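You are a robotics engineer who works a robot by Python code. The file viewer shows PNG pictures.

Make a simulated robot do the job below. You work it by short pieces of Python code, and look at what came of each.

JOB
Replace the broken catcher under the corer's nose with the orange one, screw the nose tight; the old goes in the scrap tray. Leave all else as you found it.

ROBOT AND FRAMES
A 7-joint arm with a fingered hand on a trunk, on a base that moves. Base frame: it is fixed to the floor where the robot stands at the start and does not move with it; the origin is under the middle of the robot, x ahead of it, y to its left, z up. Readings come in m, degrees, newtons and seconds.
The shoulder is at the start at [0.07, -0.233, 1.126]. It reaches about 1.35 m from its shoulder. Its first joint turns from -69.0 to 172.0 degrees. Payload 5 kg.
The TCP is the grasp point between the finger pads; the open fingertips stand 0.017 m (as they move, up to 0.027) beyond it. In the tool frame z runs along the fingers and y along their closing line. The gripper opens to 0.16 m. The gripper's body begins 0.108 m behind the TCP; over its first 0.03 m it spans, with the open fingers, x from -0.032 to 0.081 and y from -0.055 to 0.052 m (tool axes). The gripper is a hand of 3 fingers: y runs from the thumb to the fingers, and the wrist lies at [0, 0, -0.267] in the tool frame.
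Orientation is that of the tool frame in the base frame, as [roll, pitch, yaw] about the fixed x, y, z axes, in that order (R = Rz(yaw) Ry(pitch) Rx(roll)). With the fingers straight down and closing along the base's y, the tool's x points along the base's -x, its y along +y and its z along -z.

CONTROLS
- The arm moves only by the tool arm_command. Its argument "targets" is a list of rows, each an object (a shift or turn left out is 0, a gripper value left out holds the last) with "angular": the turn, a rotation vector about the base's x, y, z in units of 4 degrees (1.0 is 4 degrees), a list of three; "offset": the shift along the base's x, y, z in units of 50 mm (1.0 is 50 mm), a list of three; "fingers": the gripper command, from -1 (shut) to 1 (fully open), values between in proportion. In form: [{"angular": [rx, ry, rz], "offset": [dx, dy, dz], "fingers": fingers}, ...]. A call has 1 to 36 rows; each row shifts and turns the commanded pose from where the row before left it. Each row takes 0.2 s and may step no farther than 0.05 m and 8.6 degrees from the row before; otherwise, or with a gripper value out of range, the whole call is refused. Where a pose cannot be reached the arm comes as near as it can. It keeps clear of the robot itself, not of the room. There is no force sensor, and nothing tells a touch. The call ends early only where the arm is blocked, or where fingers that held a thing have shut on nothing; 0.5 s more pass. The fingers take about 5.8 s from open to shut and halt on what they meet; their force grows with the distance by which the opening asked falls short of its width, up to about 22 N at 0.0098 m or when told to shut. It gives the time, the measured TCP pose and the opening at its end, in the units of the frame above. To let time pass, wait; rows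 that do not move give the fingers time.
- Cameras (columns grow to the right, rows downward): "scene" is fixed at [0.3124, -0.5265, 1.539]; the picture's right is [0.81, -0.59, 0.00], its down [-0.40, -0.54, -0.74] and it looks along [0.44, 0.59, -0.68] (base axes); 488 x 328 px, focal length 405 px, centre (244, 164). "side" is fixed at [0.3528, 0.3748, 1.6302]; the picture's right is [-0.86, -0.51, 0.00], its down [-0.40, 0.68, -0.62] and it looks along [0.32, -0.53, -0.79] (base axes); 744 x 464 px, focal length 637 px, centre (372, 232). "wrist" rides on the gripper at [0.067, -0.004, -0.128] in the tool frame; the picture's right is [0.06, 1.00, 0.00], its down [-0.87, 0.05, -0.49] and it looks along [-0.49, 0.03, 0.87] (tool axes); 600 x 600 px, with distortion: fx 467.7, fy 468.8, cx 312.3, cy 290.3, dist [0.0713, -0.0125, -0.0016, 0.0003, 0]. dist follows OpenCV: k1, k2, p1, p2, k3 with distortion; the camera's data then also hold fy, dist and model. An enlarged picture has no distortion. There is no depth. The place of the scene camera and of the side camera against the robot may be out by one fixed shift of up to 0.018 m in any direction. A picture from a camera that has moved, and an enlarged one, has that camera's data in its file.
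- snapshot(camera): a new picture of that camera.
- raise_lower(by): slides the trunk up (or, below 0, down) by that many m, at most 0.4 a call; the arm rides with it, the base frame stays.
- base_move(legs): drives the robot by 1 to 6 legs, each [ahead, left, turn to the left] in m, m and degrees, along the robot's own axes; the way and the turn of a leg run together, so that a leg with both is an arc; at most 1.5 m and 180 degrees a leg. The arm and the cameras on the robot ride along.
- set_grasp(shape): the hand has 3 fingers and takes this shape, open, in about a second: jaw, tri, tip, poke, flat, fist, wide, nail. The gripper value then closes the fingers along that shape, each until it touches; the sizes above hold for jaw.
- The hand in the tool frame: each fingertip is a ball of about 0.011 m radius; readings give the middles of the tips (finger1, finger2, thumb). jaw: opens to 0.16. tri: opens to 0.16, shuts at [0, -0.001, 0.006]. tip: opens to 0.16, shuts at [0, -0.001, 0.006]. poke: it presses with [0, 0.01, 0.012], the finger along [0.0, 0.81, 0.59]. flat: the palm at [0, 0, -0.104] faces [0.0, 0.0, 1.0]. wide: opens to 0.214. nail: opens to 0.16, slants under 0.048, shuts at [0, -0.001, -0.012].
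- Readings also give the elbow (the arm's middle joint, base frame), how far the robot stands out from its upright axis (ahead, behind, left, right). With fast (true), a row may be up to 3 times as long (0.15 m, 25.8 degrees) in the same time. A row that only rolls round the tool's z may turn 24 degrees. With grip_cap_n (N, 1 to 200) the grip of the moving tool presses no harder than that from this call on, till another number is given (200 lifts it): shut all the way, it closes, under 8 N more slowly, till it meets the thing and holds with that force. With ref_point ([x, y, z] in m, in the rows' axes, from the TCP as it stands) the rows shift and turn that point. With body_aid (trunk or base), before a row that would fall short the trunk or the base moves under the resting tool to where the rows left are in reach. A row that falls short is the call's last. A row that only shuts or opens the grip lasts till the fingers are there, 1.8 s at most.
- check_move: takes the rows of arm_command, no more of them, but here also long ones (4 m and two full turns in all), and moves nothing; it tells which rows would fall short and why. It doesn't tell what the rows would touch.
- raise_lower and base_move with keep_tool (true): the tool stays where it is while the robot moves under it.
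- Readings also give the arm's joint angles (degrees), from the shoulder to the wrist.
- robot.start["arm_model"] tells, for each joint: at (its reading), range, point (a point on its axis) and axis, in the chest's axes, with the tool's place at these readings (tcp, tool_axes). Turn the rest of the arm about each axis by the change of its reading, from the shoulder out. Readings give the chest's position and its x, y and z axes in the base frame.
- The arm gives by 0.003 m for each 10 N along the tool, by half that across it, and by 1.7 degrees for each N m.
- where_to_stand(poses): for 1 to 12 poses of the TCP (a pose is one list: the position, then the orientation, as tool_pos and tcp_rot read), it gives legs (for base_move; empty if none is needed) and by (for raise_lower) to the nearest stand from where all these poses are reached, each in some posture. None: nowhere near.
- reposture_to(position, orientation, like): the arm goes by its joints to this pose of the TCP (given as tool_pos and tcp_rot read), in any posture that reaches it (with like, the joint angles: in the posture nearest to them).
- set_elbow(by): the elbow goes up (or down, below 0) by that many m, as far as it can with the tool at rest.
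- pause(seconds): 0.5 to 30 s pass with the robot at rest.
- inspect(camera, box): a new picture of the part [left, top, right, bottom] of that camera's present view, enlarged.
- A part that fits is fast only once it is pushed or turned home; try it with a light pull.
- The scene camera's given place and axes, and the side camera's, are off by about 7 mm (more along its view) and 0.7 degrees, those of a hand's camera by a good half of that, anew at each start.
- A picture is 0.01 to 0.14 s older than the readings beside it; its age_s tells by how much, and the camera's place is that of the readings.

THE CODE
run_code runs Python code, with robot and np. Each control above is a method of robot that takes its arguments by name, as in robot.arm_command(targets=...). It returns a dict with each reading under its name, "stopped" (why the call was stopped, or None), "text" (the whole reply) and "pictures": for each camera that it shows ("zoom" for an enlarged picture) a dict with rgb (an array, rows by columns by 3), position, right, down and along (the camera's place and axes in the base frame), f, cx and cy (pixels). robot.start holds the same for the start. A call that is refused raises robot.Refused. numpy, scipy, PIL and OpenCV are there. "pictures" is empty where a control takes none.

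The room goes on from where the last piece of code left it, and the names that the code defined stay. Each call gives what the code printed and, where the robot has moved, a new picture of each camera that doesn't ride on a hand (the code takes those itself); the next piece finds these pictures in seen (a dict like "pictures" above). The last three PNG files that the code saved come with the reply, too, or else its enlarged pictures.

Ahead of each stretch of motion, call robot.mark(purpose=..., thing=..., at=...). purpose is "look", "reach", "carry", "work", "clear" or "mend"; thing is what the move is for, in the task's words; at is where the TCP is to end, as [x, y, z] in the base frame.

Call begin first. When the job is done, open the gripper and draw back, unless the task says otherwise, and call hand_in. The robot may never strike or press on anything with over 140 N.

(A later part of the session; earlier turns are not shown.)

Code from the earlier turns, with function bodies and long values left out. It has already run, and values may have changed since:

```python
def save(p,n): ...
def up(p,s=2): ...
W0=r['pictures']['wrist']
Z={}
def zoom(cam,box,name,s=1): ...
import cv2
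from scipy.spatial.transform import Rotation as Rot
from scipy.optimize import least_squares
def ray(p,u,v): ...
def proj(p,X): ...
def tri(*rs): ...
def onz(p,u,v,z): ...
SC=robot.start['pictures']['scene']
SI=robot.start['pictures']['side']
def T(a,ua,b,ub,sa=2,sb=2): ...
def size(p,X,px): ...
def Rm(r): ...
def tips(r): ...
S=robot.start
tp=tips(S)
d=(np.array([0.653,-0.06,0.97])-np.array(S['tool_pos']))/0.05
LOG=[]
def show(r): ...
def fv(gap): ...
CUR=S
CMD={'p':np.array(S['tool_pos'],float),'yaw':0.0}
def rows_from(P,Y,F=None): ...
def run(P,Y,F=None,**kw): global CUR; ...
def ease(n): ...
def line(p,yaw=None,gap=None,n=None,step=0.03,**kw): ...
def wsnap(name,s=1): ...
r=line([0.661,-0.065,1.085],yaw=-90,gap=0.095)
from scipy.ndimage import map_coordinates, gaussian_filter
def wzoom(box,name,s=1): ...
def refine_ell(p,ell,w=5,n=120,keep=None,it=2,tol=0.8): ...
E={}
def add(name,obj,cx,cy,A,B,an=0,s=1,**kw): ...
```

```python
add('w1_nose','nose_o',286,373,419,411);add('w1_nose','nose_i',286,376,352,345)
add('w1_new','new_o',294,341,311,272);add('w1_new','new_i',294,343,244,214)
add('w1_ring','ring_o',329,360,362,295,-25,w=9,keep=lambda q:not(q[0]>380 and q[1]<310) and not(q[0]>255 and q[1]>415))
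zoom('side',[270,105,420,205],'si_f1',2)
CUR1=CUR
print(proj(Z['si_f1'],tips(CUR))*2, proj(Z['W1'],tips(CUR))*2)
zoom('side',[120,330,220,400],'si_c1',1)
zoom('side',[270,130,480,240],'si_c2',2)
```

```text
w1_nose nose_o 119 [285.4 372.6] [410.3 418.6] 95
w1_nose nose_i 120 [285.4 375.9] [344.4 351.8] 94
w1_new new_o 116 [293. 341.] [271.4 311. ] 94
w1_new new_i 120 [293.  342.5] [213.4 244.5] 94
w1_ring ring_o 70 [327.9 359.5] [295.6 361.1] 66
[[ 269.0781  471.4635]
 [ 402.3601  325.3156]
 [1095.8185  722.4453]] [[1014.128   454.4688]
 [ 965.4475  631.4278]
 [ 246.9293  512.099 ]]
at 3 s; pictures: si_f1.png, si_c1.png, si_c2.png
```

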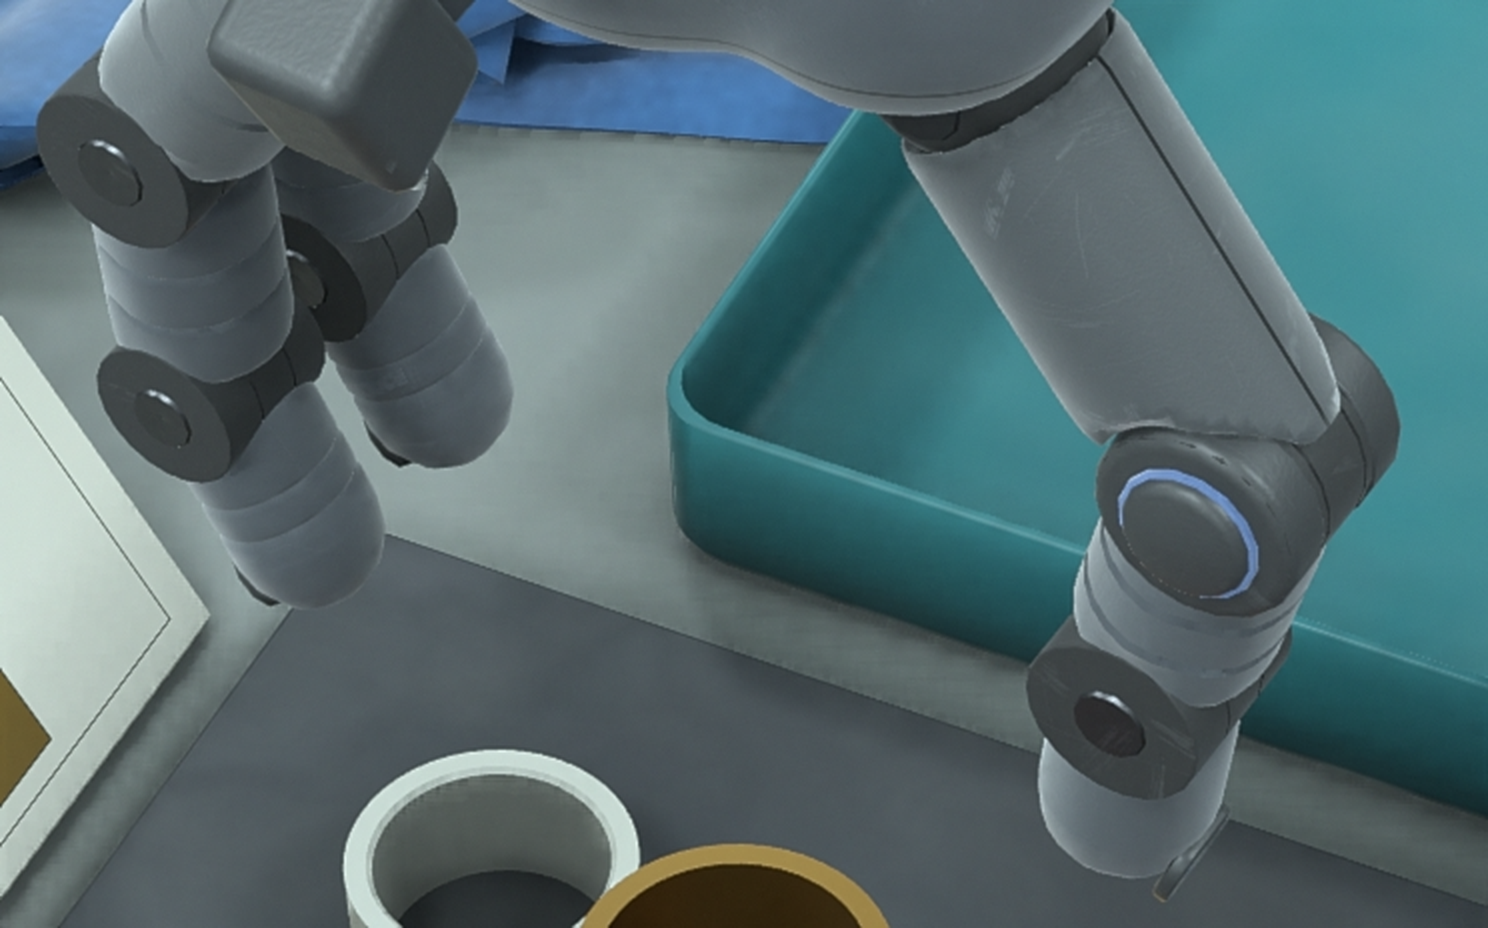

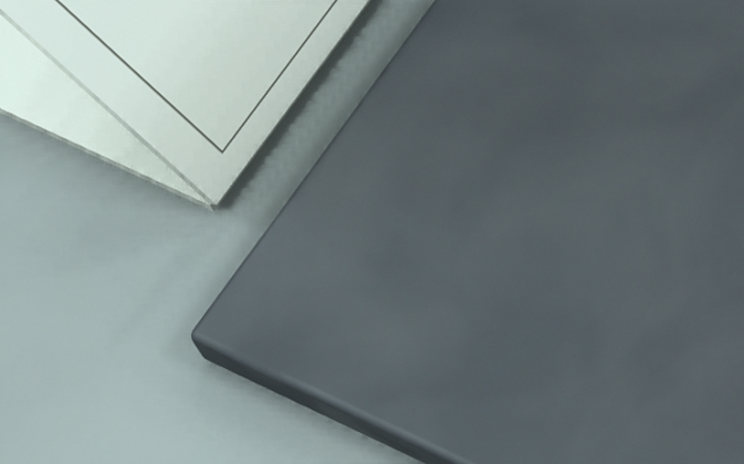

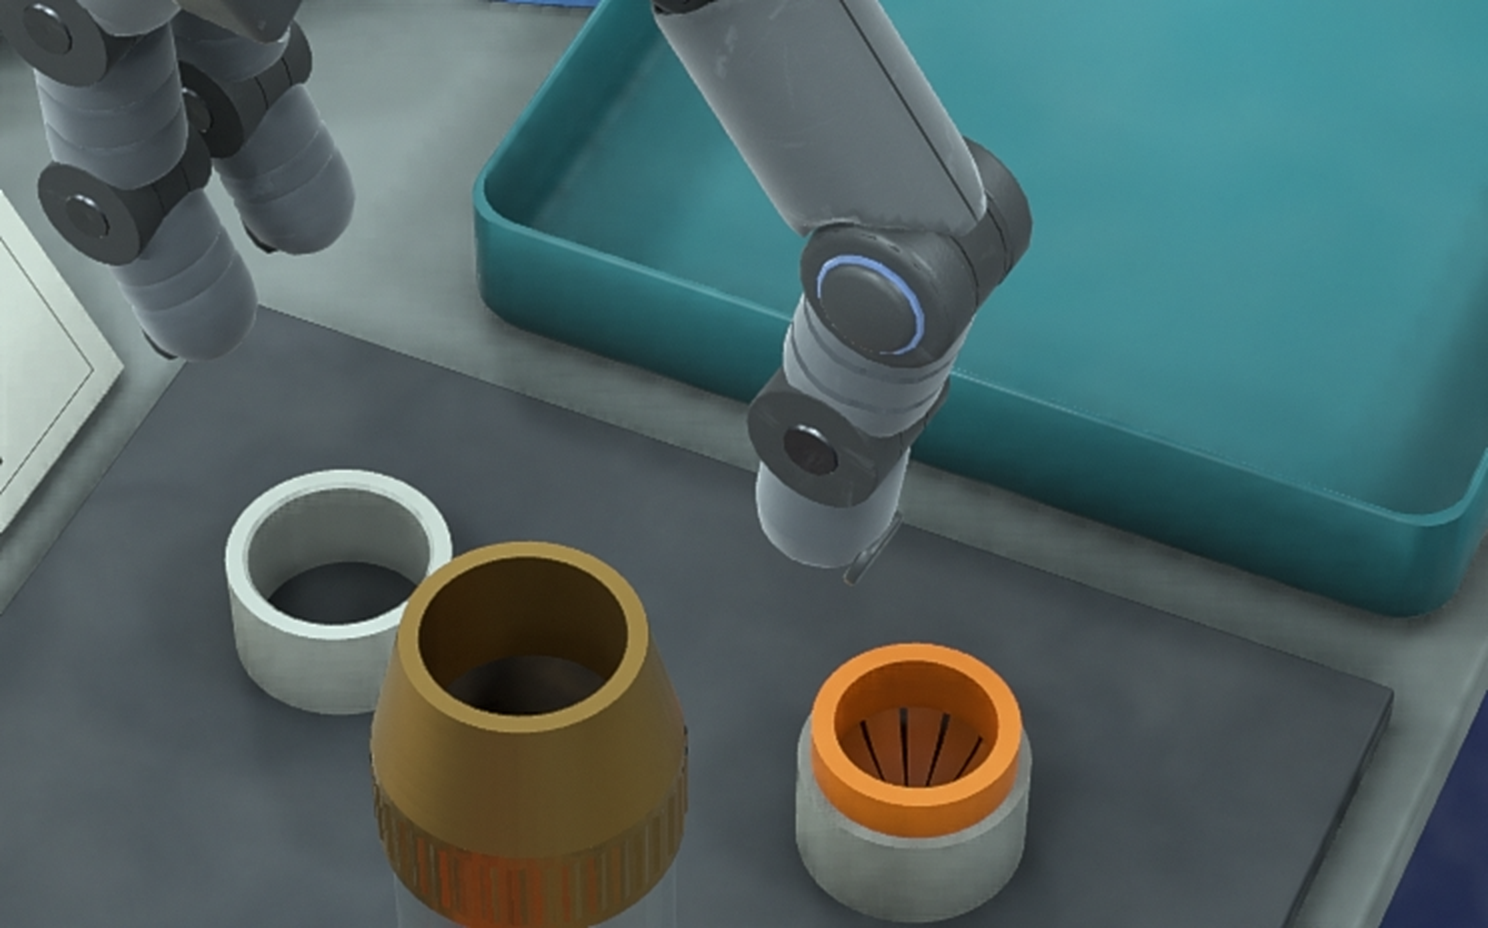

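```python
for k in ['W0','w_a']: Z[k]['tool_pos']=S['tool_pos'];Z[k]['tcp_rot']=S['tcp_rot']
def camof(n):
    n=n.lower(); return 0 if n.startswith('sc') else 1 if n.startswith('si') else 2
def corr(n,c=None):
    c=CAL if c is None else c
    p=dict(Z[n]);x=c[camof(n)]
    M=np.stack([p['right'],p['down'],p['along']],1)
    p['position']=p['position']+M@x[:3];M=M@Rot.from_rotvec(x[3:]).as_matrix()
    p['right'],p['down'],p['along']=M.T;return p
def px(u,v,s): return ((u+.5)/s-.5-0.25,(v+.5)/s-.5-0.0) if s>1 else (u-.5,v)
PT={'matFL':[('si_c1',px(191,334,1)),('w_a',px(1164,911,2))],
 'cardL':[('si_c1',px(223,152,1)),('w_a',px(1046,972,2)),('sc_nose',px(602,27,2))],
 'cardR':[('si_f1',px(171,618,2)),('sc_parts',px(971,124,2))],
 'sq1':[('si_f1',px(51,739,2)),('sc_card',px(580,628,2))],
 'sq2':[('w_a',px(318,1012,2)),('sc_card',px(196,358,2))],
 'matNR':[('si_c2',px(1392,689,2)),('W1',px(447,686,2))]}
t0=tips(S);t1=tips(CUR1)
KN=[('sc_fing',px(241,237,2),t0[0]),('sc_fing',px(345,209,2),t0[1]),('sc_fing',px(657,497,2),t0[2]),
 ('si_fing',px(423,350,1),t0[0]),
 ('si_f1',px(306,531,2),t1[0]),('si_f1',px(438,392,2),t1[1]),('si_f1',px(1126,790,2),t1[2]),
 ('W1',px(1006,462,2),t1[0]),('W1',px(956,635,2),t1[1]),('W1',px(236,510,2),t1[2])]
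def rays(p,pts):
    pts=np.asarray(pts,float)
    if p.get('dist') is not None:
        K=np.array([[p['f'],0,p['cx']],[0,p.get('fy',p['f']),p['cy']],[0,0,1]])
        xy=cv2.undistortPoints(pts[:,None],K,np.array(p['dist'],float))[:,0]
    else: xy=(pts-[p['cx'],p['cy']])/[p['f'],p.get('fy',p['f'])]
    return p['along']+xy[:,:1]*p['right']+xy[:,1:]*p['down']
def circres(p,pts,c,r):
    d=rays(p,pts);X=p['position']+d*((c[2]-p['position'][2])/d[:,2:]);return np.hypot(*(X[:,:2]-c[:2]).T)-r
C0={'nose':[0.661,-0.065,1.009],'new':[0.657,-0.219,0.82],'ring':[0.81,-0.2,0.81]}
R0={'nose_o':0.023,'nose_i':0.019,'new_o':0.023,'new_i':0.018,'ring_o':0.026}
def ba():
    global CAL,CEN,RAD,PTS
    pk=list(PT);ck=list(C0);rk=list(R0)
    x0=np.concatenate([np.zeros(18)]+[tri(*[ray(Z[n],*u) for n,u in PT[k]])[0] for k in pk]+[C0[k] for k in ck]+[[R0[k] for k in rk]])
    def un(x):
        c=x[:18].reshape(3,6);i=18;P=dict(zip(pk,x[i:i+3*len(pk)].reshape(-1,3)));i+=3*len(pk)
        C=dict(zip(ck,x[i:i+3*len(ck)].reshape(-1,3)));i+=3*len(ck);return c,P,C,dict(zip(rk,x[i:]))
    def f(x,v=False):
        c,P,C,R=un(x);res=[(c/np.array([[.012]*3+[.012]*3,[.012]*3+[.012]*3,[.003]*3+[.006]*3])).ravel()]
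        for k in pk:
            for n,u in PT[k]:
                o,d=ray(corr(n,c),*u);e=np.cross(P[k]-o,d);res.append(e/0.0008)
                if v: print(k,n,round(np.linalg.norm(e)*1000,2))
        for n,u,X in KN:
            o,d=ray(corr(n,c),*u);e=np.cross(X-o,d);res.append(e/0.001)
            if v: print('tip',n,round(np.linalg.norm(e)*1000,2))
        for (n,ob),pts in E.items():
            if ob not in R: continue
            e=circres(corr(n,c),pts,C[ob.split('_')[0]],R[ob]);res.append(e/0.0002/np.sqrt(len(e)/2))
            if v: print(n,ob,round(e.mean()*1000,2),round(e.std()*1000,2))
        return np.concatenate(res)
    s=least_squares(f,x0,x_scale=0.001);f(s.x,True);CAL,PTS,CEN,RAD=un(s.x)
    sd=un(np.sqrt(np.diag(np.linalg.inv(s.jac.T@s.jac))))
    print(CAL,PTS,CEN,RAD,sd[2],sep='\n')
ba()
```

```text
matFL si_c1 0.12
matFL w_a 0.12
cardL si_c1 0.4
cardL w_a 0.45
cardL sc_nose 0.21
cardR si_f1 0.39
cardR sc_parts 0.39
sq1 si_f1 0.19
sq1 sc_card 0.19
sq2 w_a 0.37
sq2 sc_card 0.37
matNR si_c2 0.04
matNR W1 0.04
tip sc_fing 0.9
tip sc_fing 0.34
tip sc_fing 1.22
tip si_fing 0.1
tip si_f1 0.88
tip si_f1 0.33
tip si_f1 1.15
tip W1 0.92
tip W1 0.57
tip W1 0.82
sc_nose nose_o 0.05 0.07
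sc_nose nose_i -0.02 0.07
si_nose nose_o 0.02 0.06
si_nose nose_i 0.02 0.03
sc_parts new_o 0.04 0.11
sc_parts new_i -0.06 0.08
si_new new_o -0.01 0.05
si_new new_i 0.04 0.05
sc_parts ring_o 0.04 0.1
si_nose ring_o 0.0 0.05
w1_nose nose_o -0.07 0.03
w1_nose nose_i 0.01 0.03
w1_new new_o -0.03 0.05
w1_new new_i 0.02 0.05
w1_ring ring_o -0.04 0.05
[[ 0.0123 -0.0125  0.0119 -0.0004 -0.0043 -0.006 ]
 [-0.0079 -0.0036  0.0019  0.0064  0.0042  0.0015]
 [ 0.002  -0.0007 -0.001  -0.0061 -0.0037 -0.0041]]
{'matFL': array([0.8411, 0.1986, 0.7946]), 'cardL': array([0.8667, 0.1619, 0.7921]), 'cardR': array([ 0.9101, -0.2365,  0.7939]), 'sq1': array([ 0.9087, -0.1961,  0.7973]), 'sq2': array([ 0.8947, -0.0778,  0.7982]), 'matNR': array([ 0.5776, -0.308 ,  0.7959])}
{'nose': array([ 0.6605, -0.0606,  1.0145]), 'new': array([ 0.6568, -0.2125,  0.8332]), 'ring': array([ 0.8057, -0.1965,  0.8216])}
{'nose_o': np.float64(0.022491416028565133), 'nose_i': np.float64(0.018838673517862715), 'new_o': np.float64(0.024041263689056114), 'new_i': np.float64(0.018863828080779924), 'ring_o': np.float64(0.02704428723876762)}
{'nose': array([0.0005, 0.0007, 0.0011]), 'new': array([0.0007, 0.0012, 0.002 ]), 'ring': array([0.0012, 0.0013, 0.0022])}
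at 3 s; pictures: none, as the robot has not moved
```

```python
def oncyl(p,u,v,c,r,far=False):
    o,d=ray(p,u,v);a=d[:2]@d[:2];b=2*d[:2]@(o[:2]-c[:2]);cc=(o[:2]-c[:2])@(o[:2]-c[:2])-r*r
    t=(-b+(1 if far else -1)*np.sqrt(b*b-4*a*cc))/(2*a);return o+t*d
def tang(p,u,v,c):
    o,d=ray(p,u,v);n=np.array([-d[1],d[0]]);n/=np.linalg.norm(n);t=d[:2]@(c[:2]-o[:2])/(d[:2]@d[:2]);return round(float(n@(o[:2]-c[:2])),4),round(float(o[2]+t*d[2]),4)
N=CEN['nose'];p=corr('si_nose');q=corr('sc_nose')
print('band r',tang(p,*px(474,540,2),N),tang(p,*px(1007,560,2),N),'tube',tang(p,*px(520,780,2),N),tang(p,*px(990,780,2),N))
print('band',oncyl(p,*px(740,668,2),N,.029),oncyl(p,*px(740,803,2),N,.029),oncyl(q,*px(456,421,2),N,.029),oncyl(q,*px(456,514,2),N,.029))
print('catcher top',oncyl(p,*px(740,325,2),N,.0188,True),oncyl(corr('w1_nose'),285,465,N,.0188,True),'ring bottom',oncyl(corr('w1_nose'),295,422,N,.0188,True))
p=corr('si_new');c=CEN['new'];print('new',oncyl(p,364,319,c,.024),oncyl(p,364,331,c,.027),oncyl(p,364,408,c,.027))
p=corr('si_base')
for u in [(552,366),(912,514),(742,860),(360,682)]: print('tray',onz(p,*px(*u,2),0.823))
print(tri(ray(p,*px(552,366,2)),ray(corr('w_a'),*px(636,457,2))),tri(ray(p,*px(360,682,2)),ray(corr('w_a'),*px(1090,437,2))))
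for u in [(583,313),(930,455),(1103,112)]: print('plate',onz(p,*px(*u,2),0.806))
print('card top',tri(ray(corr('SC'),450,123),ray(corr('SI'),187,28)))
```

```text
band r (0.0293, 0.9768) (-0.0292, 0.9686) tube (0.0267, 0.9324) (-0.0271, 0.928)
band [ 0.6448 -0.0362  0.9869] [ 0.6454 -0.0358  0.9629] [ 0.6436 -0.0842  0.9863] [ 0.6436 -0.0842  0.9624]
catcher top [ 0.6703 -0.0767  0.987 ] [ 0.6614 -0.0794  0.9874] ring bottom [ 0.6625 -0.0793  0.9708]
new [ 0.6453 -0.1914  0.8215] [ 0.6438 -0.1888  0.8211] [ 0.6429 -0.1893  0.7934]
tray [0.7055 0.0476 0.823 ]
tray [0.5775 0.0328 0.823 ]
tray [0.563  0.1518 0.823 ]
tray [0.6918 0.1653 0.823 ]
(array([0.7039, 0.0487, 0.8264]), [np.float64(0.0003330925131789929), np.float64(0.0003330925131790412)]) (array([0.6898, 0.1674, 0.8293]), [np.float64(0.0007170608628397684), np.float64(0.0007170608628397005)])
plate [0.7156 0.0189 0.806 ]
plate [0.5879 0.0047 0.806 ]
plate [ 0.6047 -0.1427  0.806 ]
card top (array([ 1.0575, -0.2293,  1.0469]), [np.float64(0.0012918511042981262), np.float64(0.0012918511042980933)])
at 3 s; pictures: none, as the robot has not moved
```

```python
robot.mark(purpose='reach',thing="corer's nose",at=[0.659,-0.0606,0.9815])
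r=line([0.6591,-0.0600,0.9822],yaw=-88,gap=0.074,n=6)
wsnap('W2',1)
def circ3(c,r,n=72,nrm=None):
    t=np.linspace(0,2*np.pi,n,endpoint=False);return np.array(c)+r*np.stack([np.cos(t),np.sin(t),0*t],1)
def autoadd(name,ob,c,r,store=True,**kw):
    ell=cv2.fitEllipse(proj(corr(name),circ3(c,r)).astype(np.float32))
    pts,ell=refine_ell(Z[name],ell,**kw)
    if store:E[(name,ob)]=pts
    return pts
def locate(name,obs,c,**kw):
    P=[(autoadd(name,ob,c,RAD[ob],False,**kw),RAD[ob]) for ob in obs];p=corr(name)
    s=least_squares(lambda x:np.concatenate([circres(p,a,x,r) for a,r in P]),np.array(c,float),x_scale=.001)
    return s.x,round(s.fun.std()*1000,3),[len(a) for a,_ in P]
print(locate('W2',['nose_o','nose_i'],N,w=7))
```

```text
t 5.0 pos [0.6576, -0.0615, 0.9818] rot [-179.9, -0.2, 91.9] gap 0.0732 stop None
  tips [[0.0149, 0.0467, 0.0061], [-0.015, 0.0467, 0.0063], [0.0008, -0.0487, 0.0047]] q [119.7, 28.4, -101.2, 114.3, -82.2, 25.0, 173.2]
(array([ 0.6599, -0.0597,  1.0145]), np.float64(0.043), [119, 120])
at 5 s; pictures: scene, side, W2.png
```

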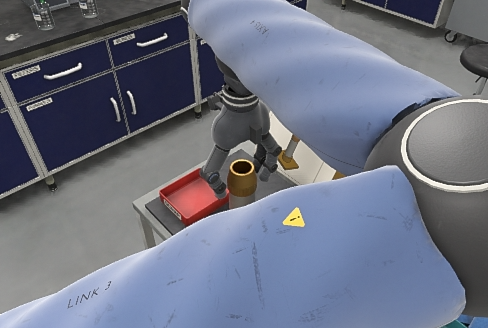

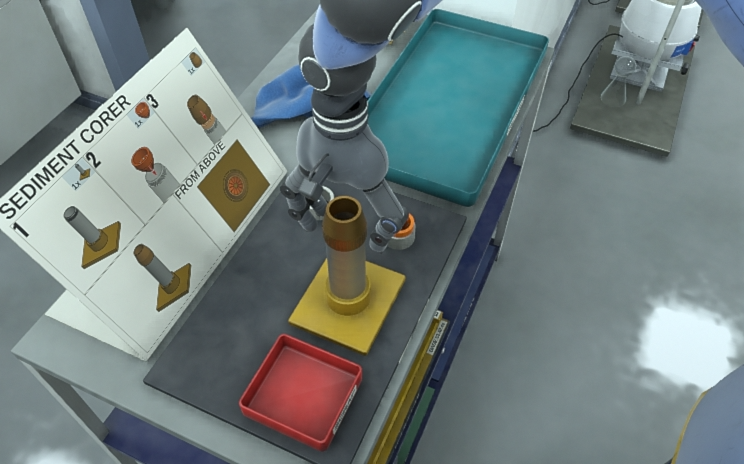

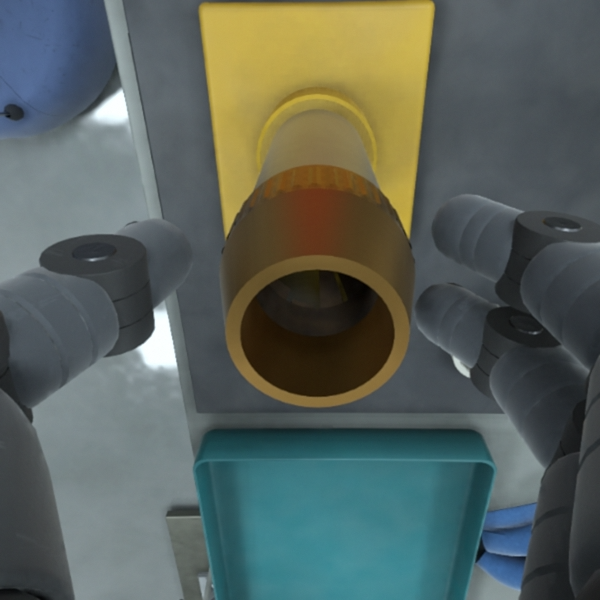

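```python
def intool(X,r=None):
    r=CUR if r is None else r; return Rm(r).T@(np.array(X)-np.array(r['tool_pos']))
p=CMD['p']+[0.0008,0.0014,0]
r=run([p,p],[-88,-88],[-1,-1])
print(r['text'])
wsnap('W3',1)
X=locate('W3',['nose_o','nose_i'],N,w=7);print(X,intool(X[0]))
print([np.hypot(*(t[:2]-X[0][:2])) for t in tips(r)],tips(r))
zoom('side',[270,170,430,270],'si_g',1)
```

```text
t 6.7 pos [0.6584, -0.0587, 0.9808] rot [-179.8, -0.1, 91.8] gap 0.049 stop None
  tips [[0.0152, 0.0354, 0.0054], [-0.0145, 0.037, 0.0057], [0.0, -0.0351, 0.0042]] q [119.0, 28.3, -100.1, 114.1, -83.2, 24.6, 173.2]
time: 6.7
tool_pos: [0.6584, -0.0587, 0.9808]
tcp_rot: [-179.8, -0.1, 91.8]
finger_gap: 0.049
shape: jaw
fingertips: [[0.0152, 0.0354, 0.0054], [-0.0145, 0.037, 0.0057], [0.0, -0.0351, 0.0042]]
joint angles: [119.0, 28.3, -100.1, 114.1, -83.2, 24.6, 173.2]
elbow: [0.5216, -0.4661, 1.3681]
joints allow a turn about the tool's z of: [0.0, -350.0]
trunk travel left (down, up): [-0.516, 0.424]
robot x, y, heading: [0.0004, -0.0027, -0.2]
stands out: [0.739, 0.28, 0.28, 0.553]
chest position: [0.0063, -0.0035, 1.1249]
chest axes: [[1.0, 0.0, -0.005], [0.0, 1.0, 0.0032], [0.005, -0.0032, 1.0]]
(array([ 0.6608, -0.059 ,  1.014 ]), np.float64(0.035), [120, 120]) [-0.0004  0.0022 -0.0332]
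[np.float64(0.03654181756952744), np.float64(0.037380886261915144), np.float64(0.03746590294539452)] [[ 0.6933 -0.0424  0.9753]
 [ 0.6958 -0.072   0.9749]
 [ 0.6233 -0.0598  0.9767]]
at 7 s; pictures: scene, side, W3.png, si_g.png
```

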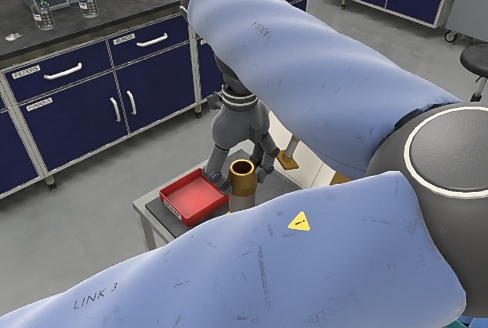

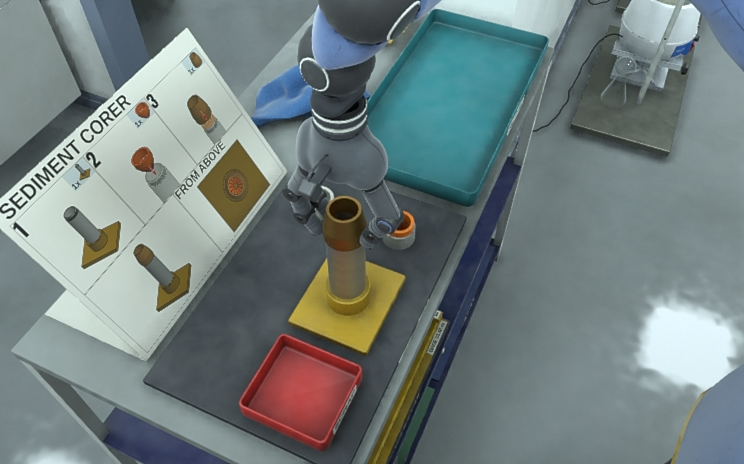

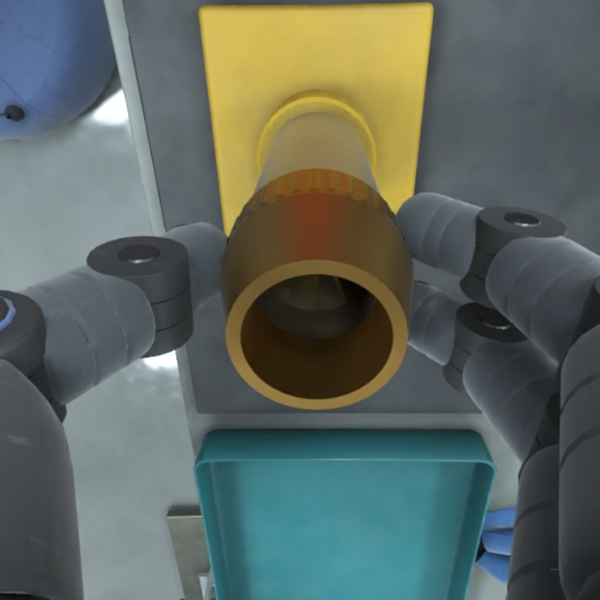

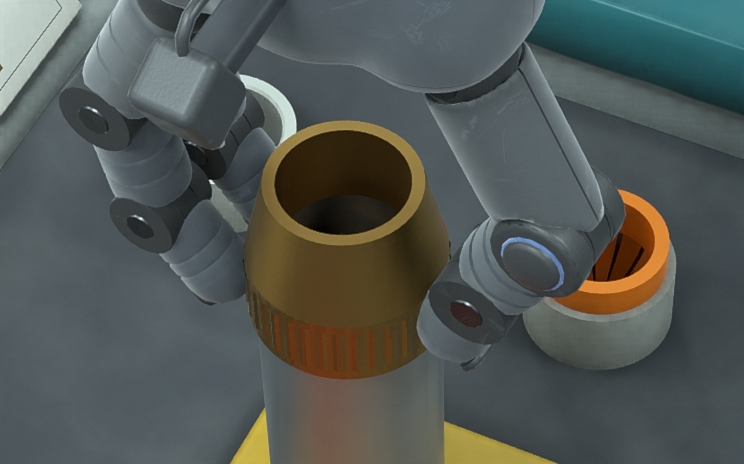

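```python
def Ry(yaw): return Rot.from_euler('xyz',[180,0,180+yaw],degrees=True).as_matrix()
def twist(deg,dz,g,step=8.0,**kw):
    n=int(np.ceil(abs(deg)/step));G=CMD['p']+Ry(CMD['yaw'])@g
    s=np.arange(1,n+1)/n;Y=CMD['yaw']+deg*s
    return run([G+np.array([0,0,dz*a])-Ry(y)@g for a,y in zip(s,Y)],list(Y),**kw)
def sidenose(name='si_n',c=None,**kw):
    zoom('side',[283,180,407,257],name,1);c=N if c is None else c
    P=[(autoadd(name,ob,c,RAD[ob],False,w=6,**kw),RAD[ob]) for ob in ['nose_o','nose_i']];p=corr(name)
    n=np.array([-(N-p['position'])[1],(N-p['position'])[0],0]);n/=np.linalg.norm(n)
    s=least_squares(lambda x:np.concatenate([circres(p,a,N+x[0]*n+[0,0,x[1]],r) for a,r in P]),np.zeros(2),x_scale=.001)
    print('side: lateral, rise mm',s.x*1000,'res',round(s.fun.std()*1000,3),[len(a) for a,_ in P]);return s.x
sidenose('si_n0')
g=np.array([-0.0002,0.002,0])
robot.mark(purpose='work',thing="corer's nose (unscrew)",at=[0.6605,-0.0615,0.982])
r=twist(64,0.0005,g,step=6.5)
wsnap('W4',1)
X=locate('W4',['nose_o','nose_i'],N,w=7);print(X,intool(X[0]))
sidenose()
```

```text
side: lateral, rise mm [-0.0439 -0.0264] res 0.039 [118, 120]
t 9.1 pos [0.6577, -0.0605, 0.9817] rot [-179.9, -0.1, 156.0] gap 0.0476 stop None
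  tips [[0.0149, 0.0331, 0.0062], [-0.0144, 0.0344, 0.0064], [0.0005, -0.0355, 0.0039]] q [129.6, 25.6, -114.5, 115.1, -69.7, 29.5, 111.0]
(array([ 0.6592, -0.0609,  1.0139]), np.float64(0.036), [106, 120]) [-0.0015  0.0002 -0.0322]
side: lateral, rise mm [-0.0114  0.289 ] res 0.041 [104, 120]
at 9 s; pictures: scene, side, si_n0.png, W4.png, si_n.png
```

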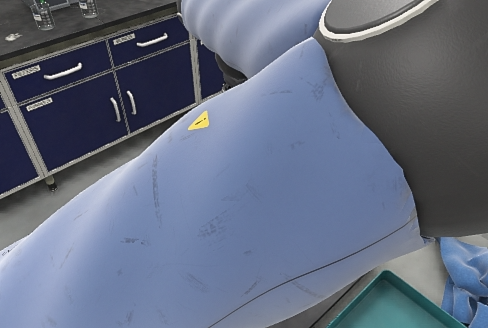

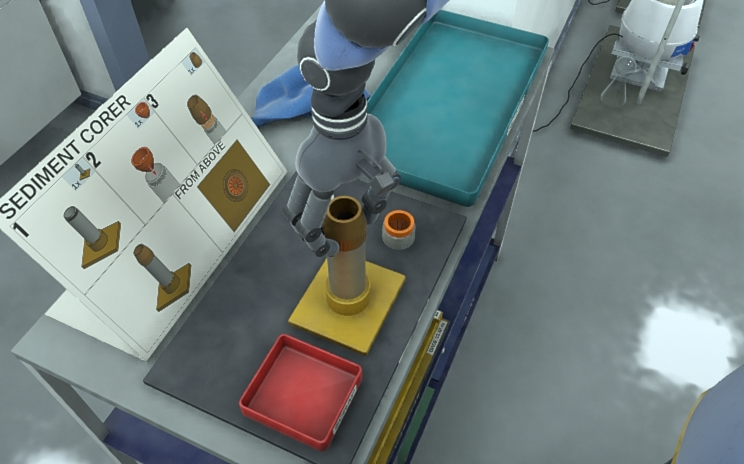

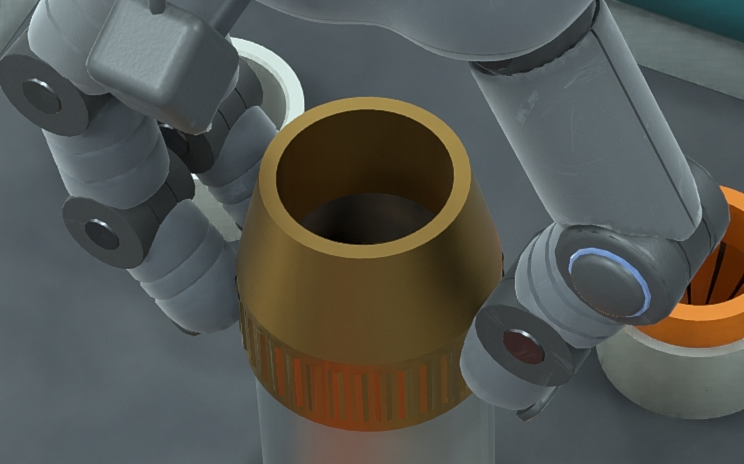

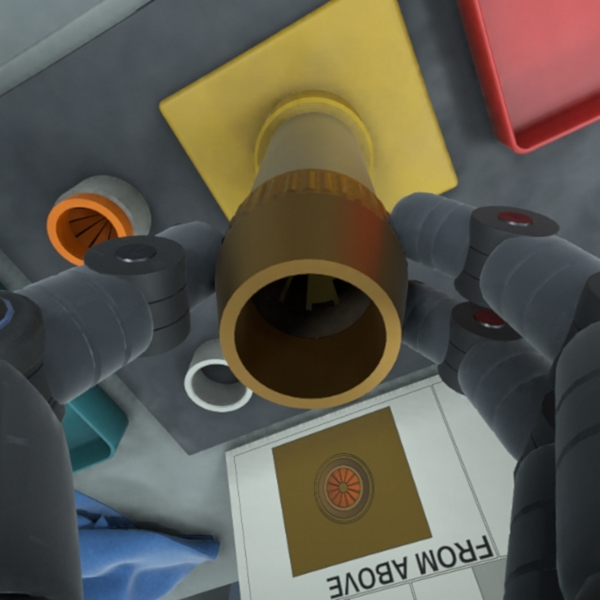

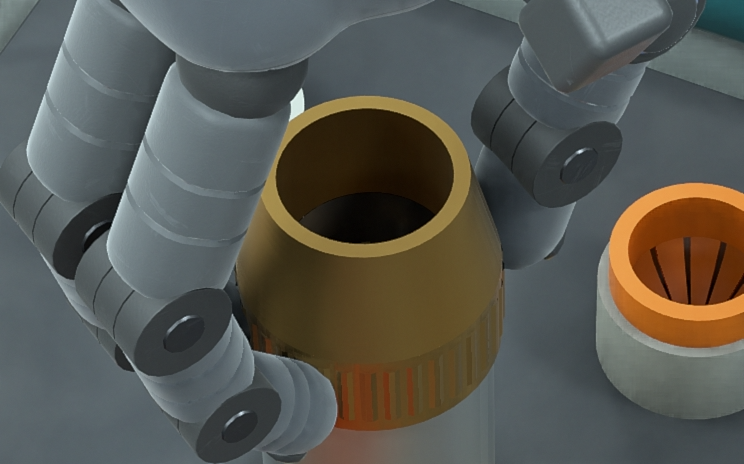

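```python
g=np.array([-0.001,0.0008,0])
r=twist(136,0.001,g,step=8.0)
wsnap('W5',1)
X=locate('W5',['nose_o','nose_i'],N,w=9);print(X,intool(X[0]),CMD)
sidenose(c=N+[0,0,.001])
```

```text
t 12.8 pos [0.6624, -0.0618, 0.9824] rot [179.9, 0.0, -68.1] gap 0.0479 stop None
  tips [[0.0148, 0.034, 0.0061], [-0.0155, 0.0346, 0.007], [0.0005, -0.0355, 0.0039]] q [138.1, 21.4, -126.6, 115.7, -56.6, 32.8, -22.1]
(array([ 0.6601, -0.0604,  1.0125]), np.float64(0.898), [75, 120]) [-0.0022  0.0016 -0.0301] {'p': array([ 0.6633, -0.0608,  0.9837]), 'yaw': np.float64(112.0)}
side: lateral, rise mm [0.0331 0.9483] res 0.04 [115, 120]
at 13 s; pictures: scene, side, W5.png, si_n.png
```

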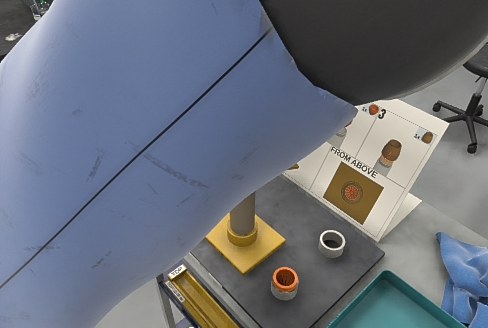

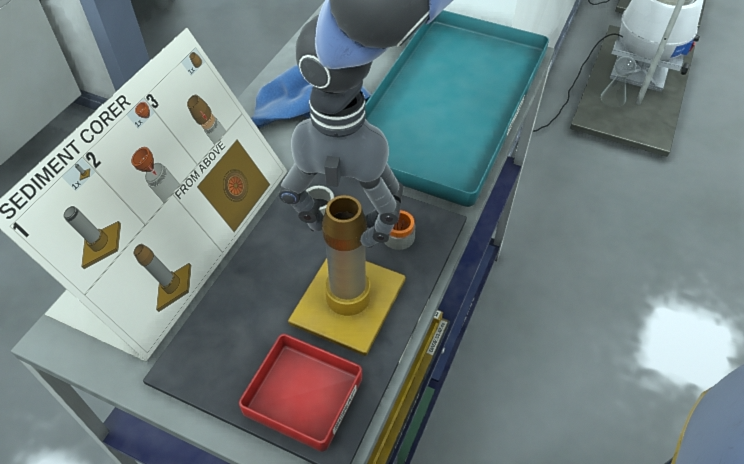

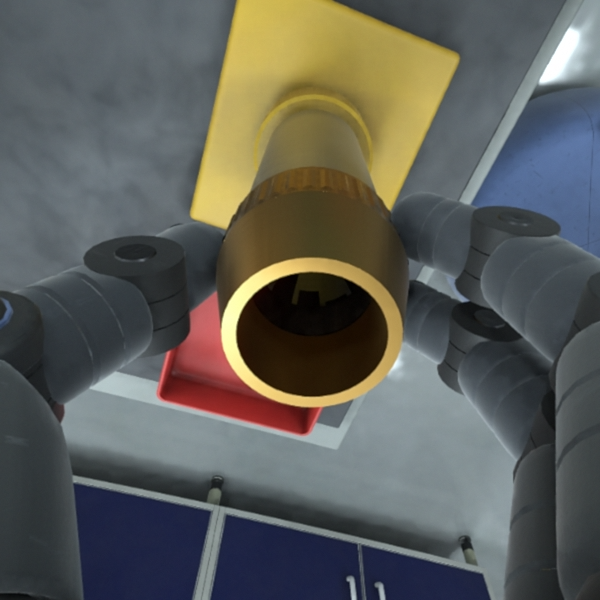

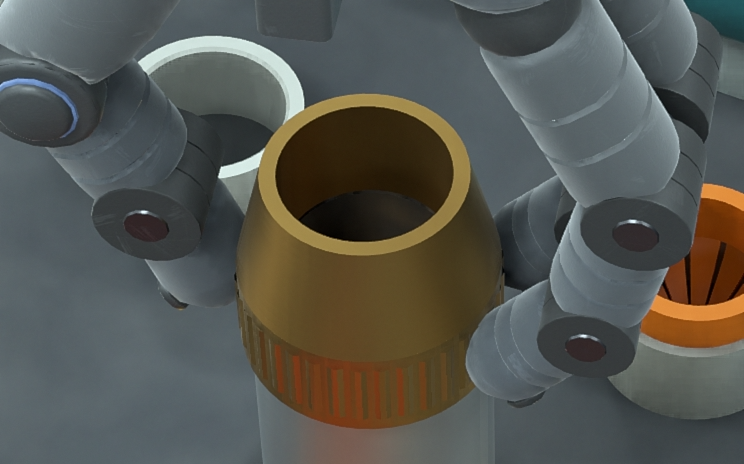

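```python
def locate2(name,obs,c,w=9,**kw):
    c=locate(name,obs[-1:],c,w=w,**kw)[0]; return locate(name,obs,c,w=3,**kw)
X=locate2('W5',['nose_o','nose_i'],N);print(X,intool(X[0]))
g=np.array([-0.001,0.0008,0])
r=twist(140,0.002,g,step=8.0)
wsnap('W6',1)
X=locate2('W6',['nose_o','nose_i'],N+[0,0,.002]);print(X,intool(X[0]),CMD)
sidenose(c=N+[0,0,.002])
```

```text
(array([ 0.6607, -0.0621,  1.0142]), np.float64(0.062), [120, 120]) [-0.0004  0.0017 -0.0318]
t 16.8 pos [0.6591, -0.0581, 0.9836] rot [-180.0, 0.2, 72.1] gap 0.048 stop None
  tips [[0.0148, 0.034, 0.0061], [-0.0151, 0.0359, 0.0071], [-0.0001, -0.035, 0.0045]] q [140.4, 19.6, -129.6, 116.0, -52.8, 34.0, -161.1]
(array([ 0.6608, -0.06  ,  1.0156]), np.float64(0.043), [117, 120]) [-0.0014  0.0022 -0.032 ] {'p': array([ 0.6617, -0.059 ,  0.9857]), 'yaw': np.float64(252.0)}
side: lateral, rise mm [0.0619 1.6657] res 0.066 [89, 104]
at 17 s; pictures: scene, side, W6.png, si_n.png
```

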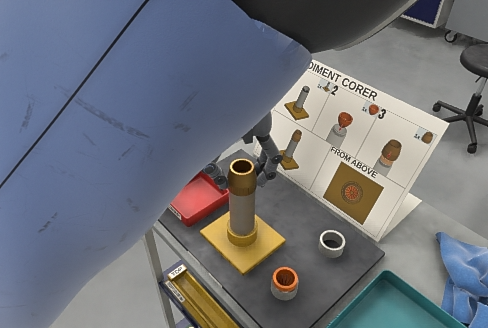

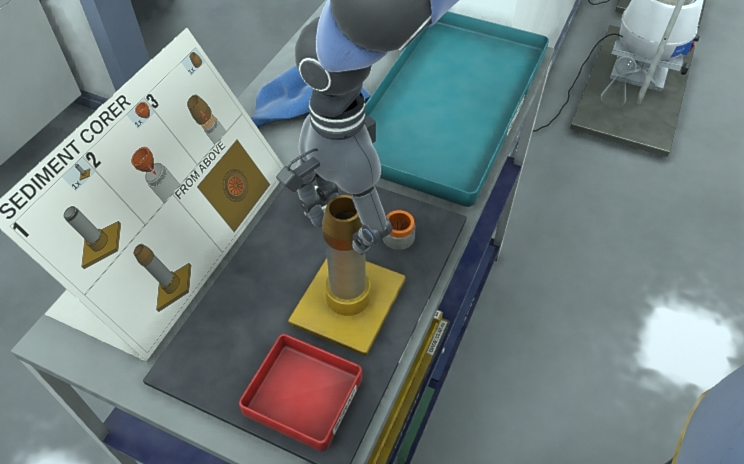

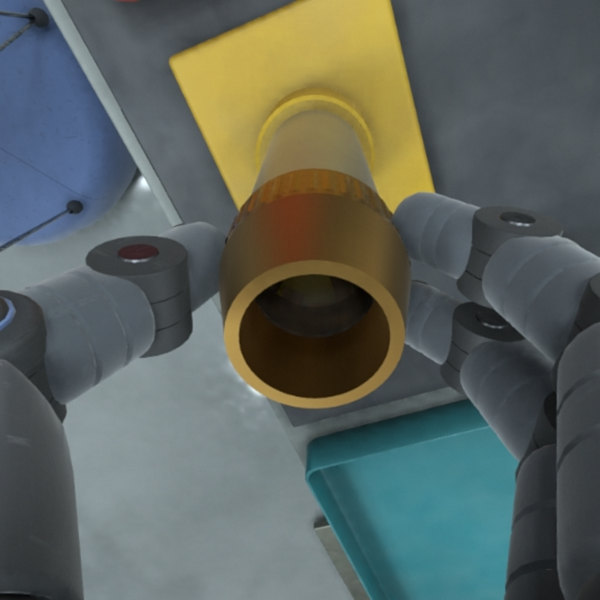

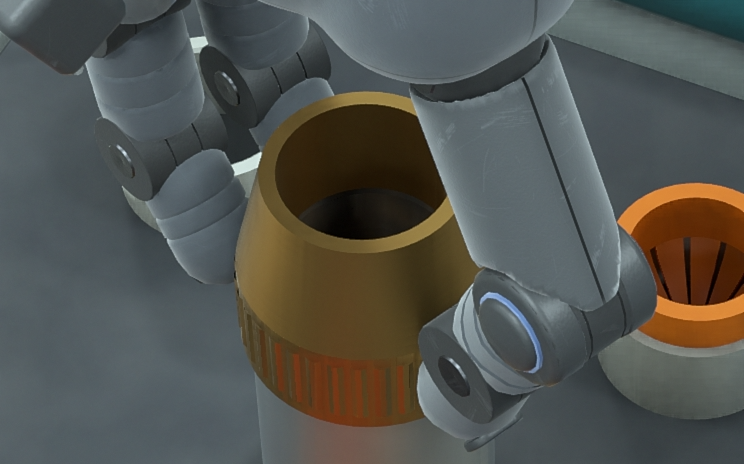

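```python
def regrip(yaw,p,gap=0.072):
    p0=CMD['p'].copy();y0=CMD['yaw'];n=int(np.ceil(abs(yaw-y0)/23.0))
    P=[p0]+[p0]*n+[p,p];Y=[y0]+list(y0+(yaw-y0)*np.arange(1,n+1)/n)+[yaw,yaw];F=[fv(gap)]*(n+1)+[-1,-1]
    return run(P,Y,F)
robot.mark(purpose='work',thing="corer's nose (unscrew)",at=[0.659,-0.060,0.983])
r=regrip(-84,np.array([0.6605,-0.0590,0.9840]))
wsnap('W7',1)
X=locate2('W7',['nose_o','nose_i'],N+[0,0,.002]);print(X,intool(X[0]),CMD)
sidenose(c=N+[0,0,.002])
```

```text
t 21.9 pos [0.6589, -0.0575, 0.9833] rot [-179.8, -0.2, 95.8] gap 0.0502 stop None
  tips [[0.0155, 0.0361, 0.0064], [-0.0149, 0.0376, 0.0072], [0.0003, -0.0383, 0.005]] q [125.6, 26.9, -108.7, 114.5, -75.1, 27.8, 170.2]
(array([ 0.6605, -0.0597,  1.0167]), np.float64(0.029), [119, 120]) [-0.0023  0.0013 -0.0334] {'p': array([ 0.6605, -0.059 ,  0.984 ]), 'yaw': -84}
side: lateral, rise mm [0.0541 1.665 ] res 0.037 [119, 120]
at 22 s; pictures: scene, side, W7.png, si_n.png
```

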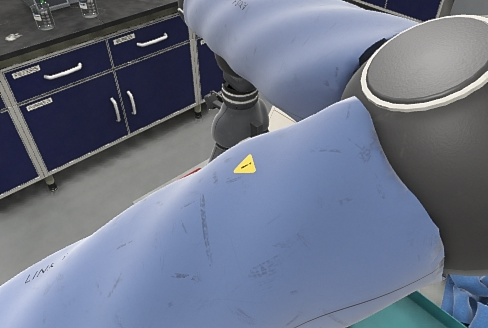

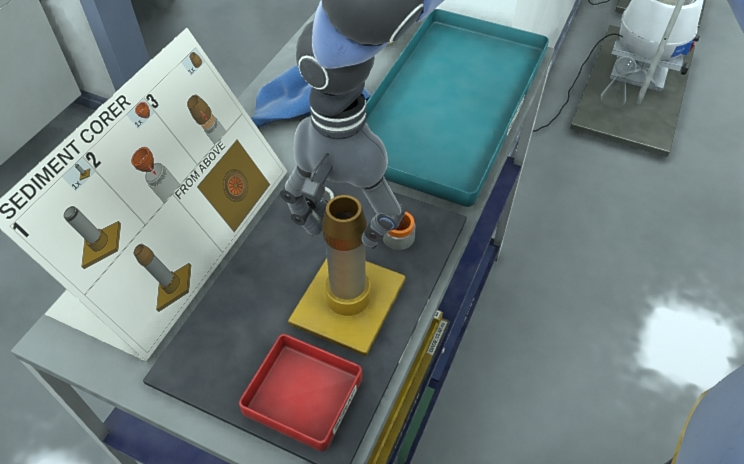

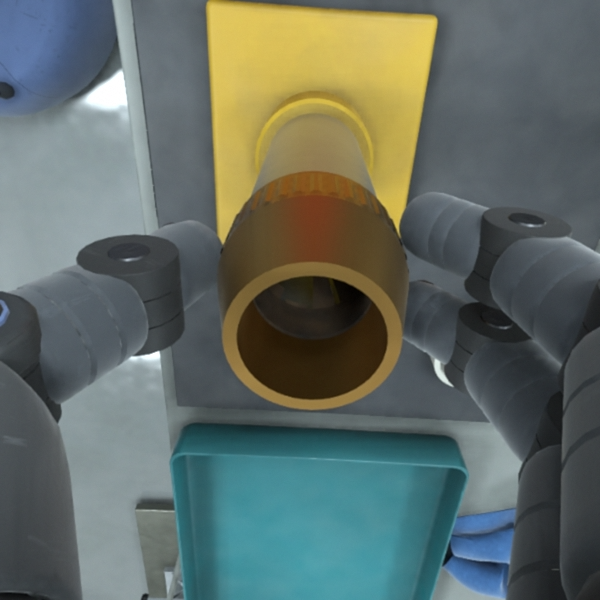

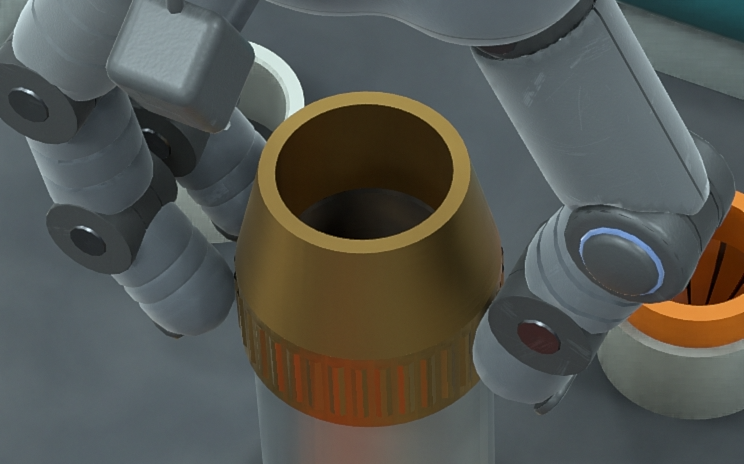

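```python
g=np.array([-0.0012,0.0014,0])
r=twist(168,0.0028,g,step=8.0)
wsnap('W8',1)
X=locate2('W8',['nose_o','nose_i'],N+[0,0,.003]);print(X,intool(X[0]),CMD)
sidenose(c=N+[0,0,.003])
```

```text
t 26.6 pos [0.6608, -0.0645, 0.984] rot [179.8, -0.2, -96.1] gap 0.0478 stop None
  tips [[0.0146, 0.0318, 0.007], [-0.0151, 0.0366, 0.0057], [0.0002, -0.0361, 0.0046]] q [136.6, 22.4, -124.3, 115.5, -59.5, 32.4, 4.9]
(array([ 0.66  , -0.0655,  1.0227]), np.float64(0.343), [52, 47]) [ 0.0012  0.0008 -0.0387] {'p': array([ 0.6633, -0.0614,  0.9868]), 'yaw': np.float64(84.0)}
side: lateral, rise mm [0.2075 2.5182] res 0.056 [93, 102]
at 27 s; pictures: scene, side, W8.png, si_n.png
```

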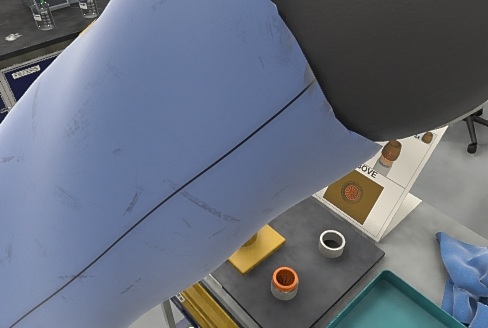

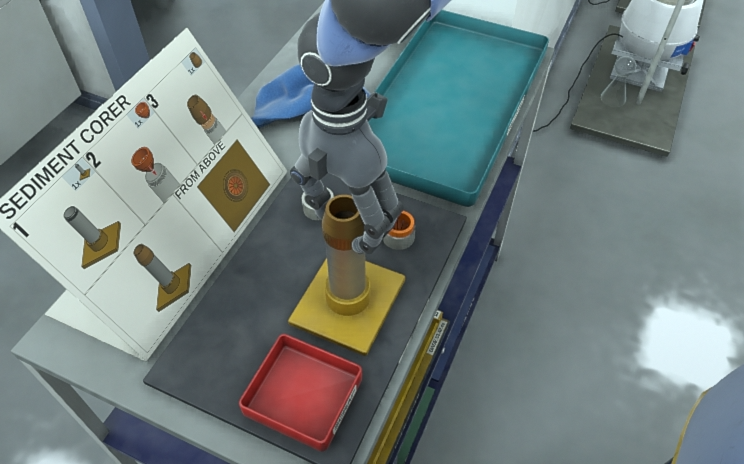

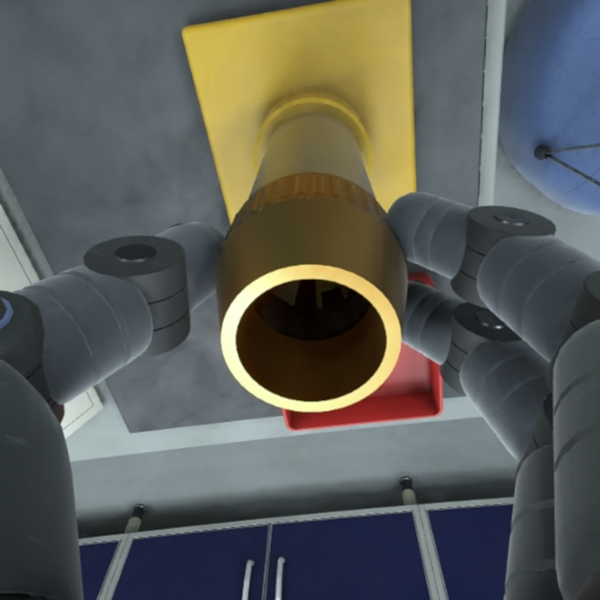

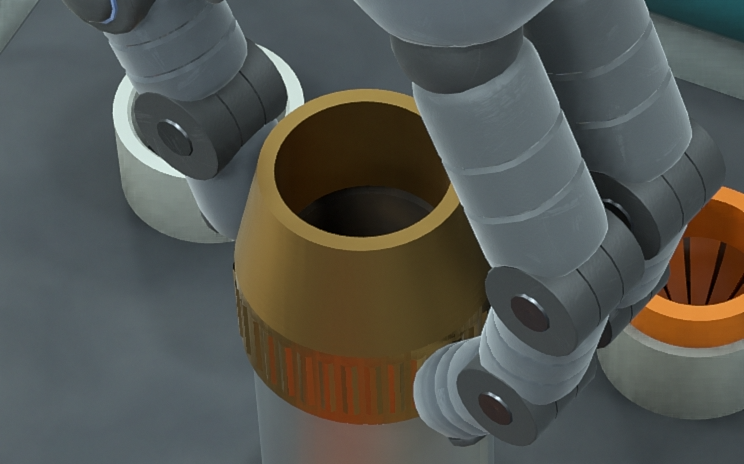

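```python
def fromtool(x,r=None):
    r=CUR if r is None else r; return np.array(r['tool_pos'])+Rm(r)@np.array(x)
def nose_in_tool(name):
    best=None
    for gx in (-0.004,-0.002,0,0.002):
      for gy in (-0.001,0.002):
        try: X=locate2(name,['nose_o','nose_i'],fromtool([gx,gy,-0.0325],Z[name]),w=6)
        except Exception as e: continue
        sc=X[1]+(240-sum(X[2]))*0.002
        if best is None or sc<best[0]: best=(sc,X)
    X=best[1];t=intool(X[0],Z[name]);print(name,X,'tool',t);return t
for k in range(2,9): nose_in_tool('W%d'%k)
for r in LOG: print(r['tool_pos'],r['chest position'],r['chest axes'][2])
```

```text
W2 (array([ 0.66  , -0.0597,  1.0145]), np.float64(0.042), [119, 120]) tool [ 0.0019  0.0024 -0.0327]
W3 (array([ 0.6608, -0.059 ,  1.014 ]), np.float64(0.036), [120, 120]) tool [-0.0004  0.0022 -0.0333]
W4 (array([ 0.6592, -0.0609,  1.0139]), np.float64(0.037), [119, 120]) tool [-0.0015  0.0002 -0.0322]
W5 (array([ 0.6607, -0.0621,  1.0142]), np.float64(0.061), [120, 120]) tool [-0.0004  0.0017 -0.0318]
W6 (array([ 0.6608, -0.06  ,  1.0156]), np.float64(0.043), [117, 120]) tool [-0.0014  0.0022 -0.032 ]
W7 (array([ 0.6605, -0.0597,  1.0167]), np.float64(0.028), [119, 120]) tool [-0.0023  0.0013 -0.0334]
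W8 (array([ 0.6594, -0.0627,  1.0162]), np.float64(0.051), [120, 120]) tool [-0.0015  0.0017 -0.0322]
[0.6609, -0.066, 1.0839] [0.0045, -0.0032, 1.1256] [0.0041, -0.0031, 1.0]
[0.6576, -0.0615, 0.9818] [0.0049, -0.0032, 1.1256] [0.0045, -0.0031, 1.0]
[0.6584, -0.0587, 0.9808] [0.0063, -0.0035, 1.1249] [0.005, -0.0032, 1.0]
[0.6577, -0.0605, 0.9817] [0.0062, -0.0039, 1.1239] [0.0045, -0.0031, 1.0]
[0.6624, -0.0618, 0.9824] [0.0044, -0.0033, 1.1253] [0.0046, -0.0033, 1.0]
[0.6591, -0.0581, 0.9836] [0.0062, -0.0033, 1.125] [0.0041, -0.0029, 1.0]
[0.6589, -0.0575, 0.9833] [0.0066, -0.0035, 1.1252] [0.0045, -0.003, 1.0]
[0.6608, -0.0645, 0.984] [0.0047, -0.0042, 1.1268] [0.0043, -0.0043, 1.0]
at 27 s; pictures: none, as the robot has not moved
```

```python
g=np.array([-0.0015,0.0014,0])
r=twist(168,0.0016,g,step=8.0)
wsnap('W9',1)
nose_in_tool('W9');print(CMD)
sidenose(c=N+[0,0,.004])
```

```text
t 31.2 pos [0.6583, -0.0567, 0.9853] rot [179.7, 0.0, 72.2] gap 0.0473 stop None
  tips [[0.0153, 0.0337, 0.0055], [-0.0151, 0.0372, 0.0076], [0.0002, -0.0348, 0.0054]] q [141.2, 19.2, -130.4, 116.4, -51.4, 33.9, -160.4]
W9 (array([ 0.6603, -0.0599,  1.0177]), np.float64(0.05), [118, 120]) tool [-0.0024  0.003  -0.0324]
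{'p': array([ 0.6612, -0.0579,  0.9884]), 'yaw': np.float64(252.0)}
side: lateral, rise mm [0.1787 3.3033] res 0.057 [91, 96]
at 31 s; pictures: scene, side, W9.png, si_n.png
```

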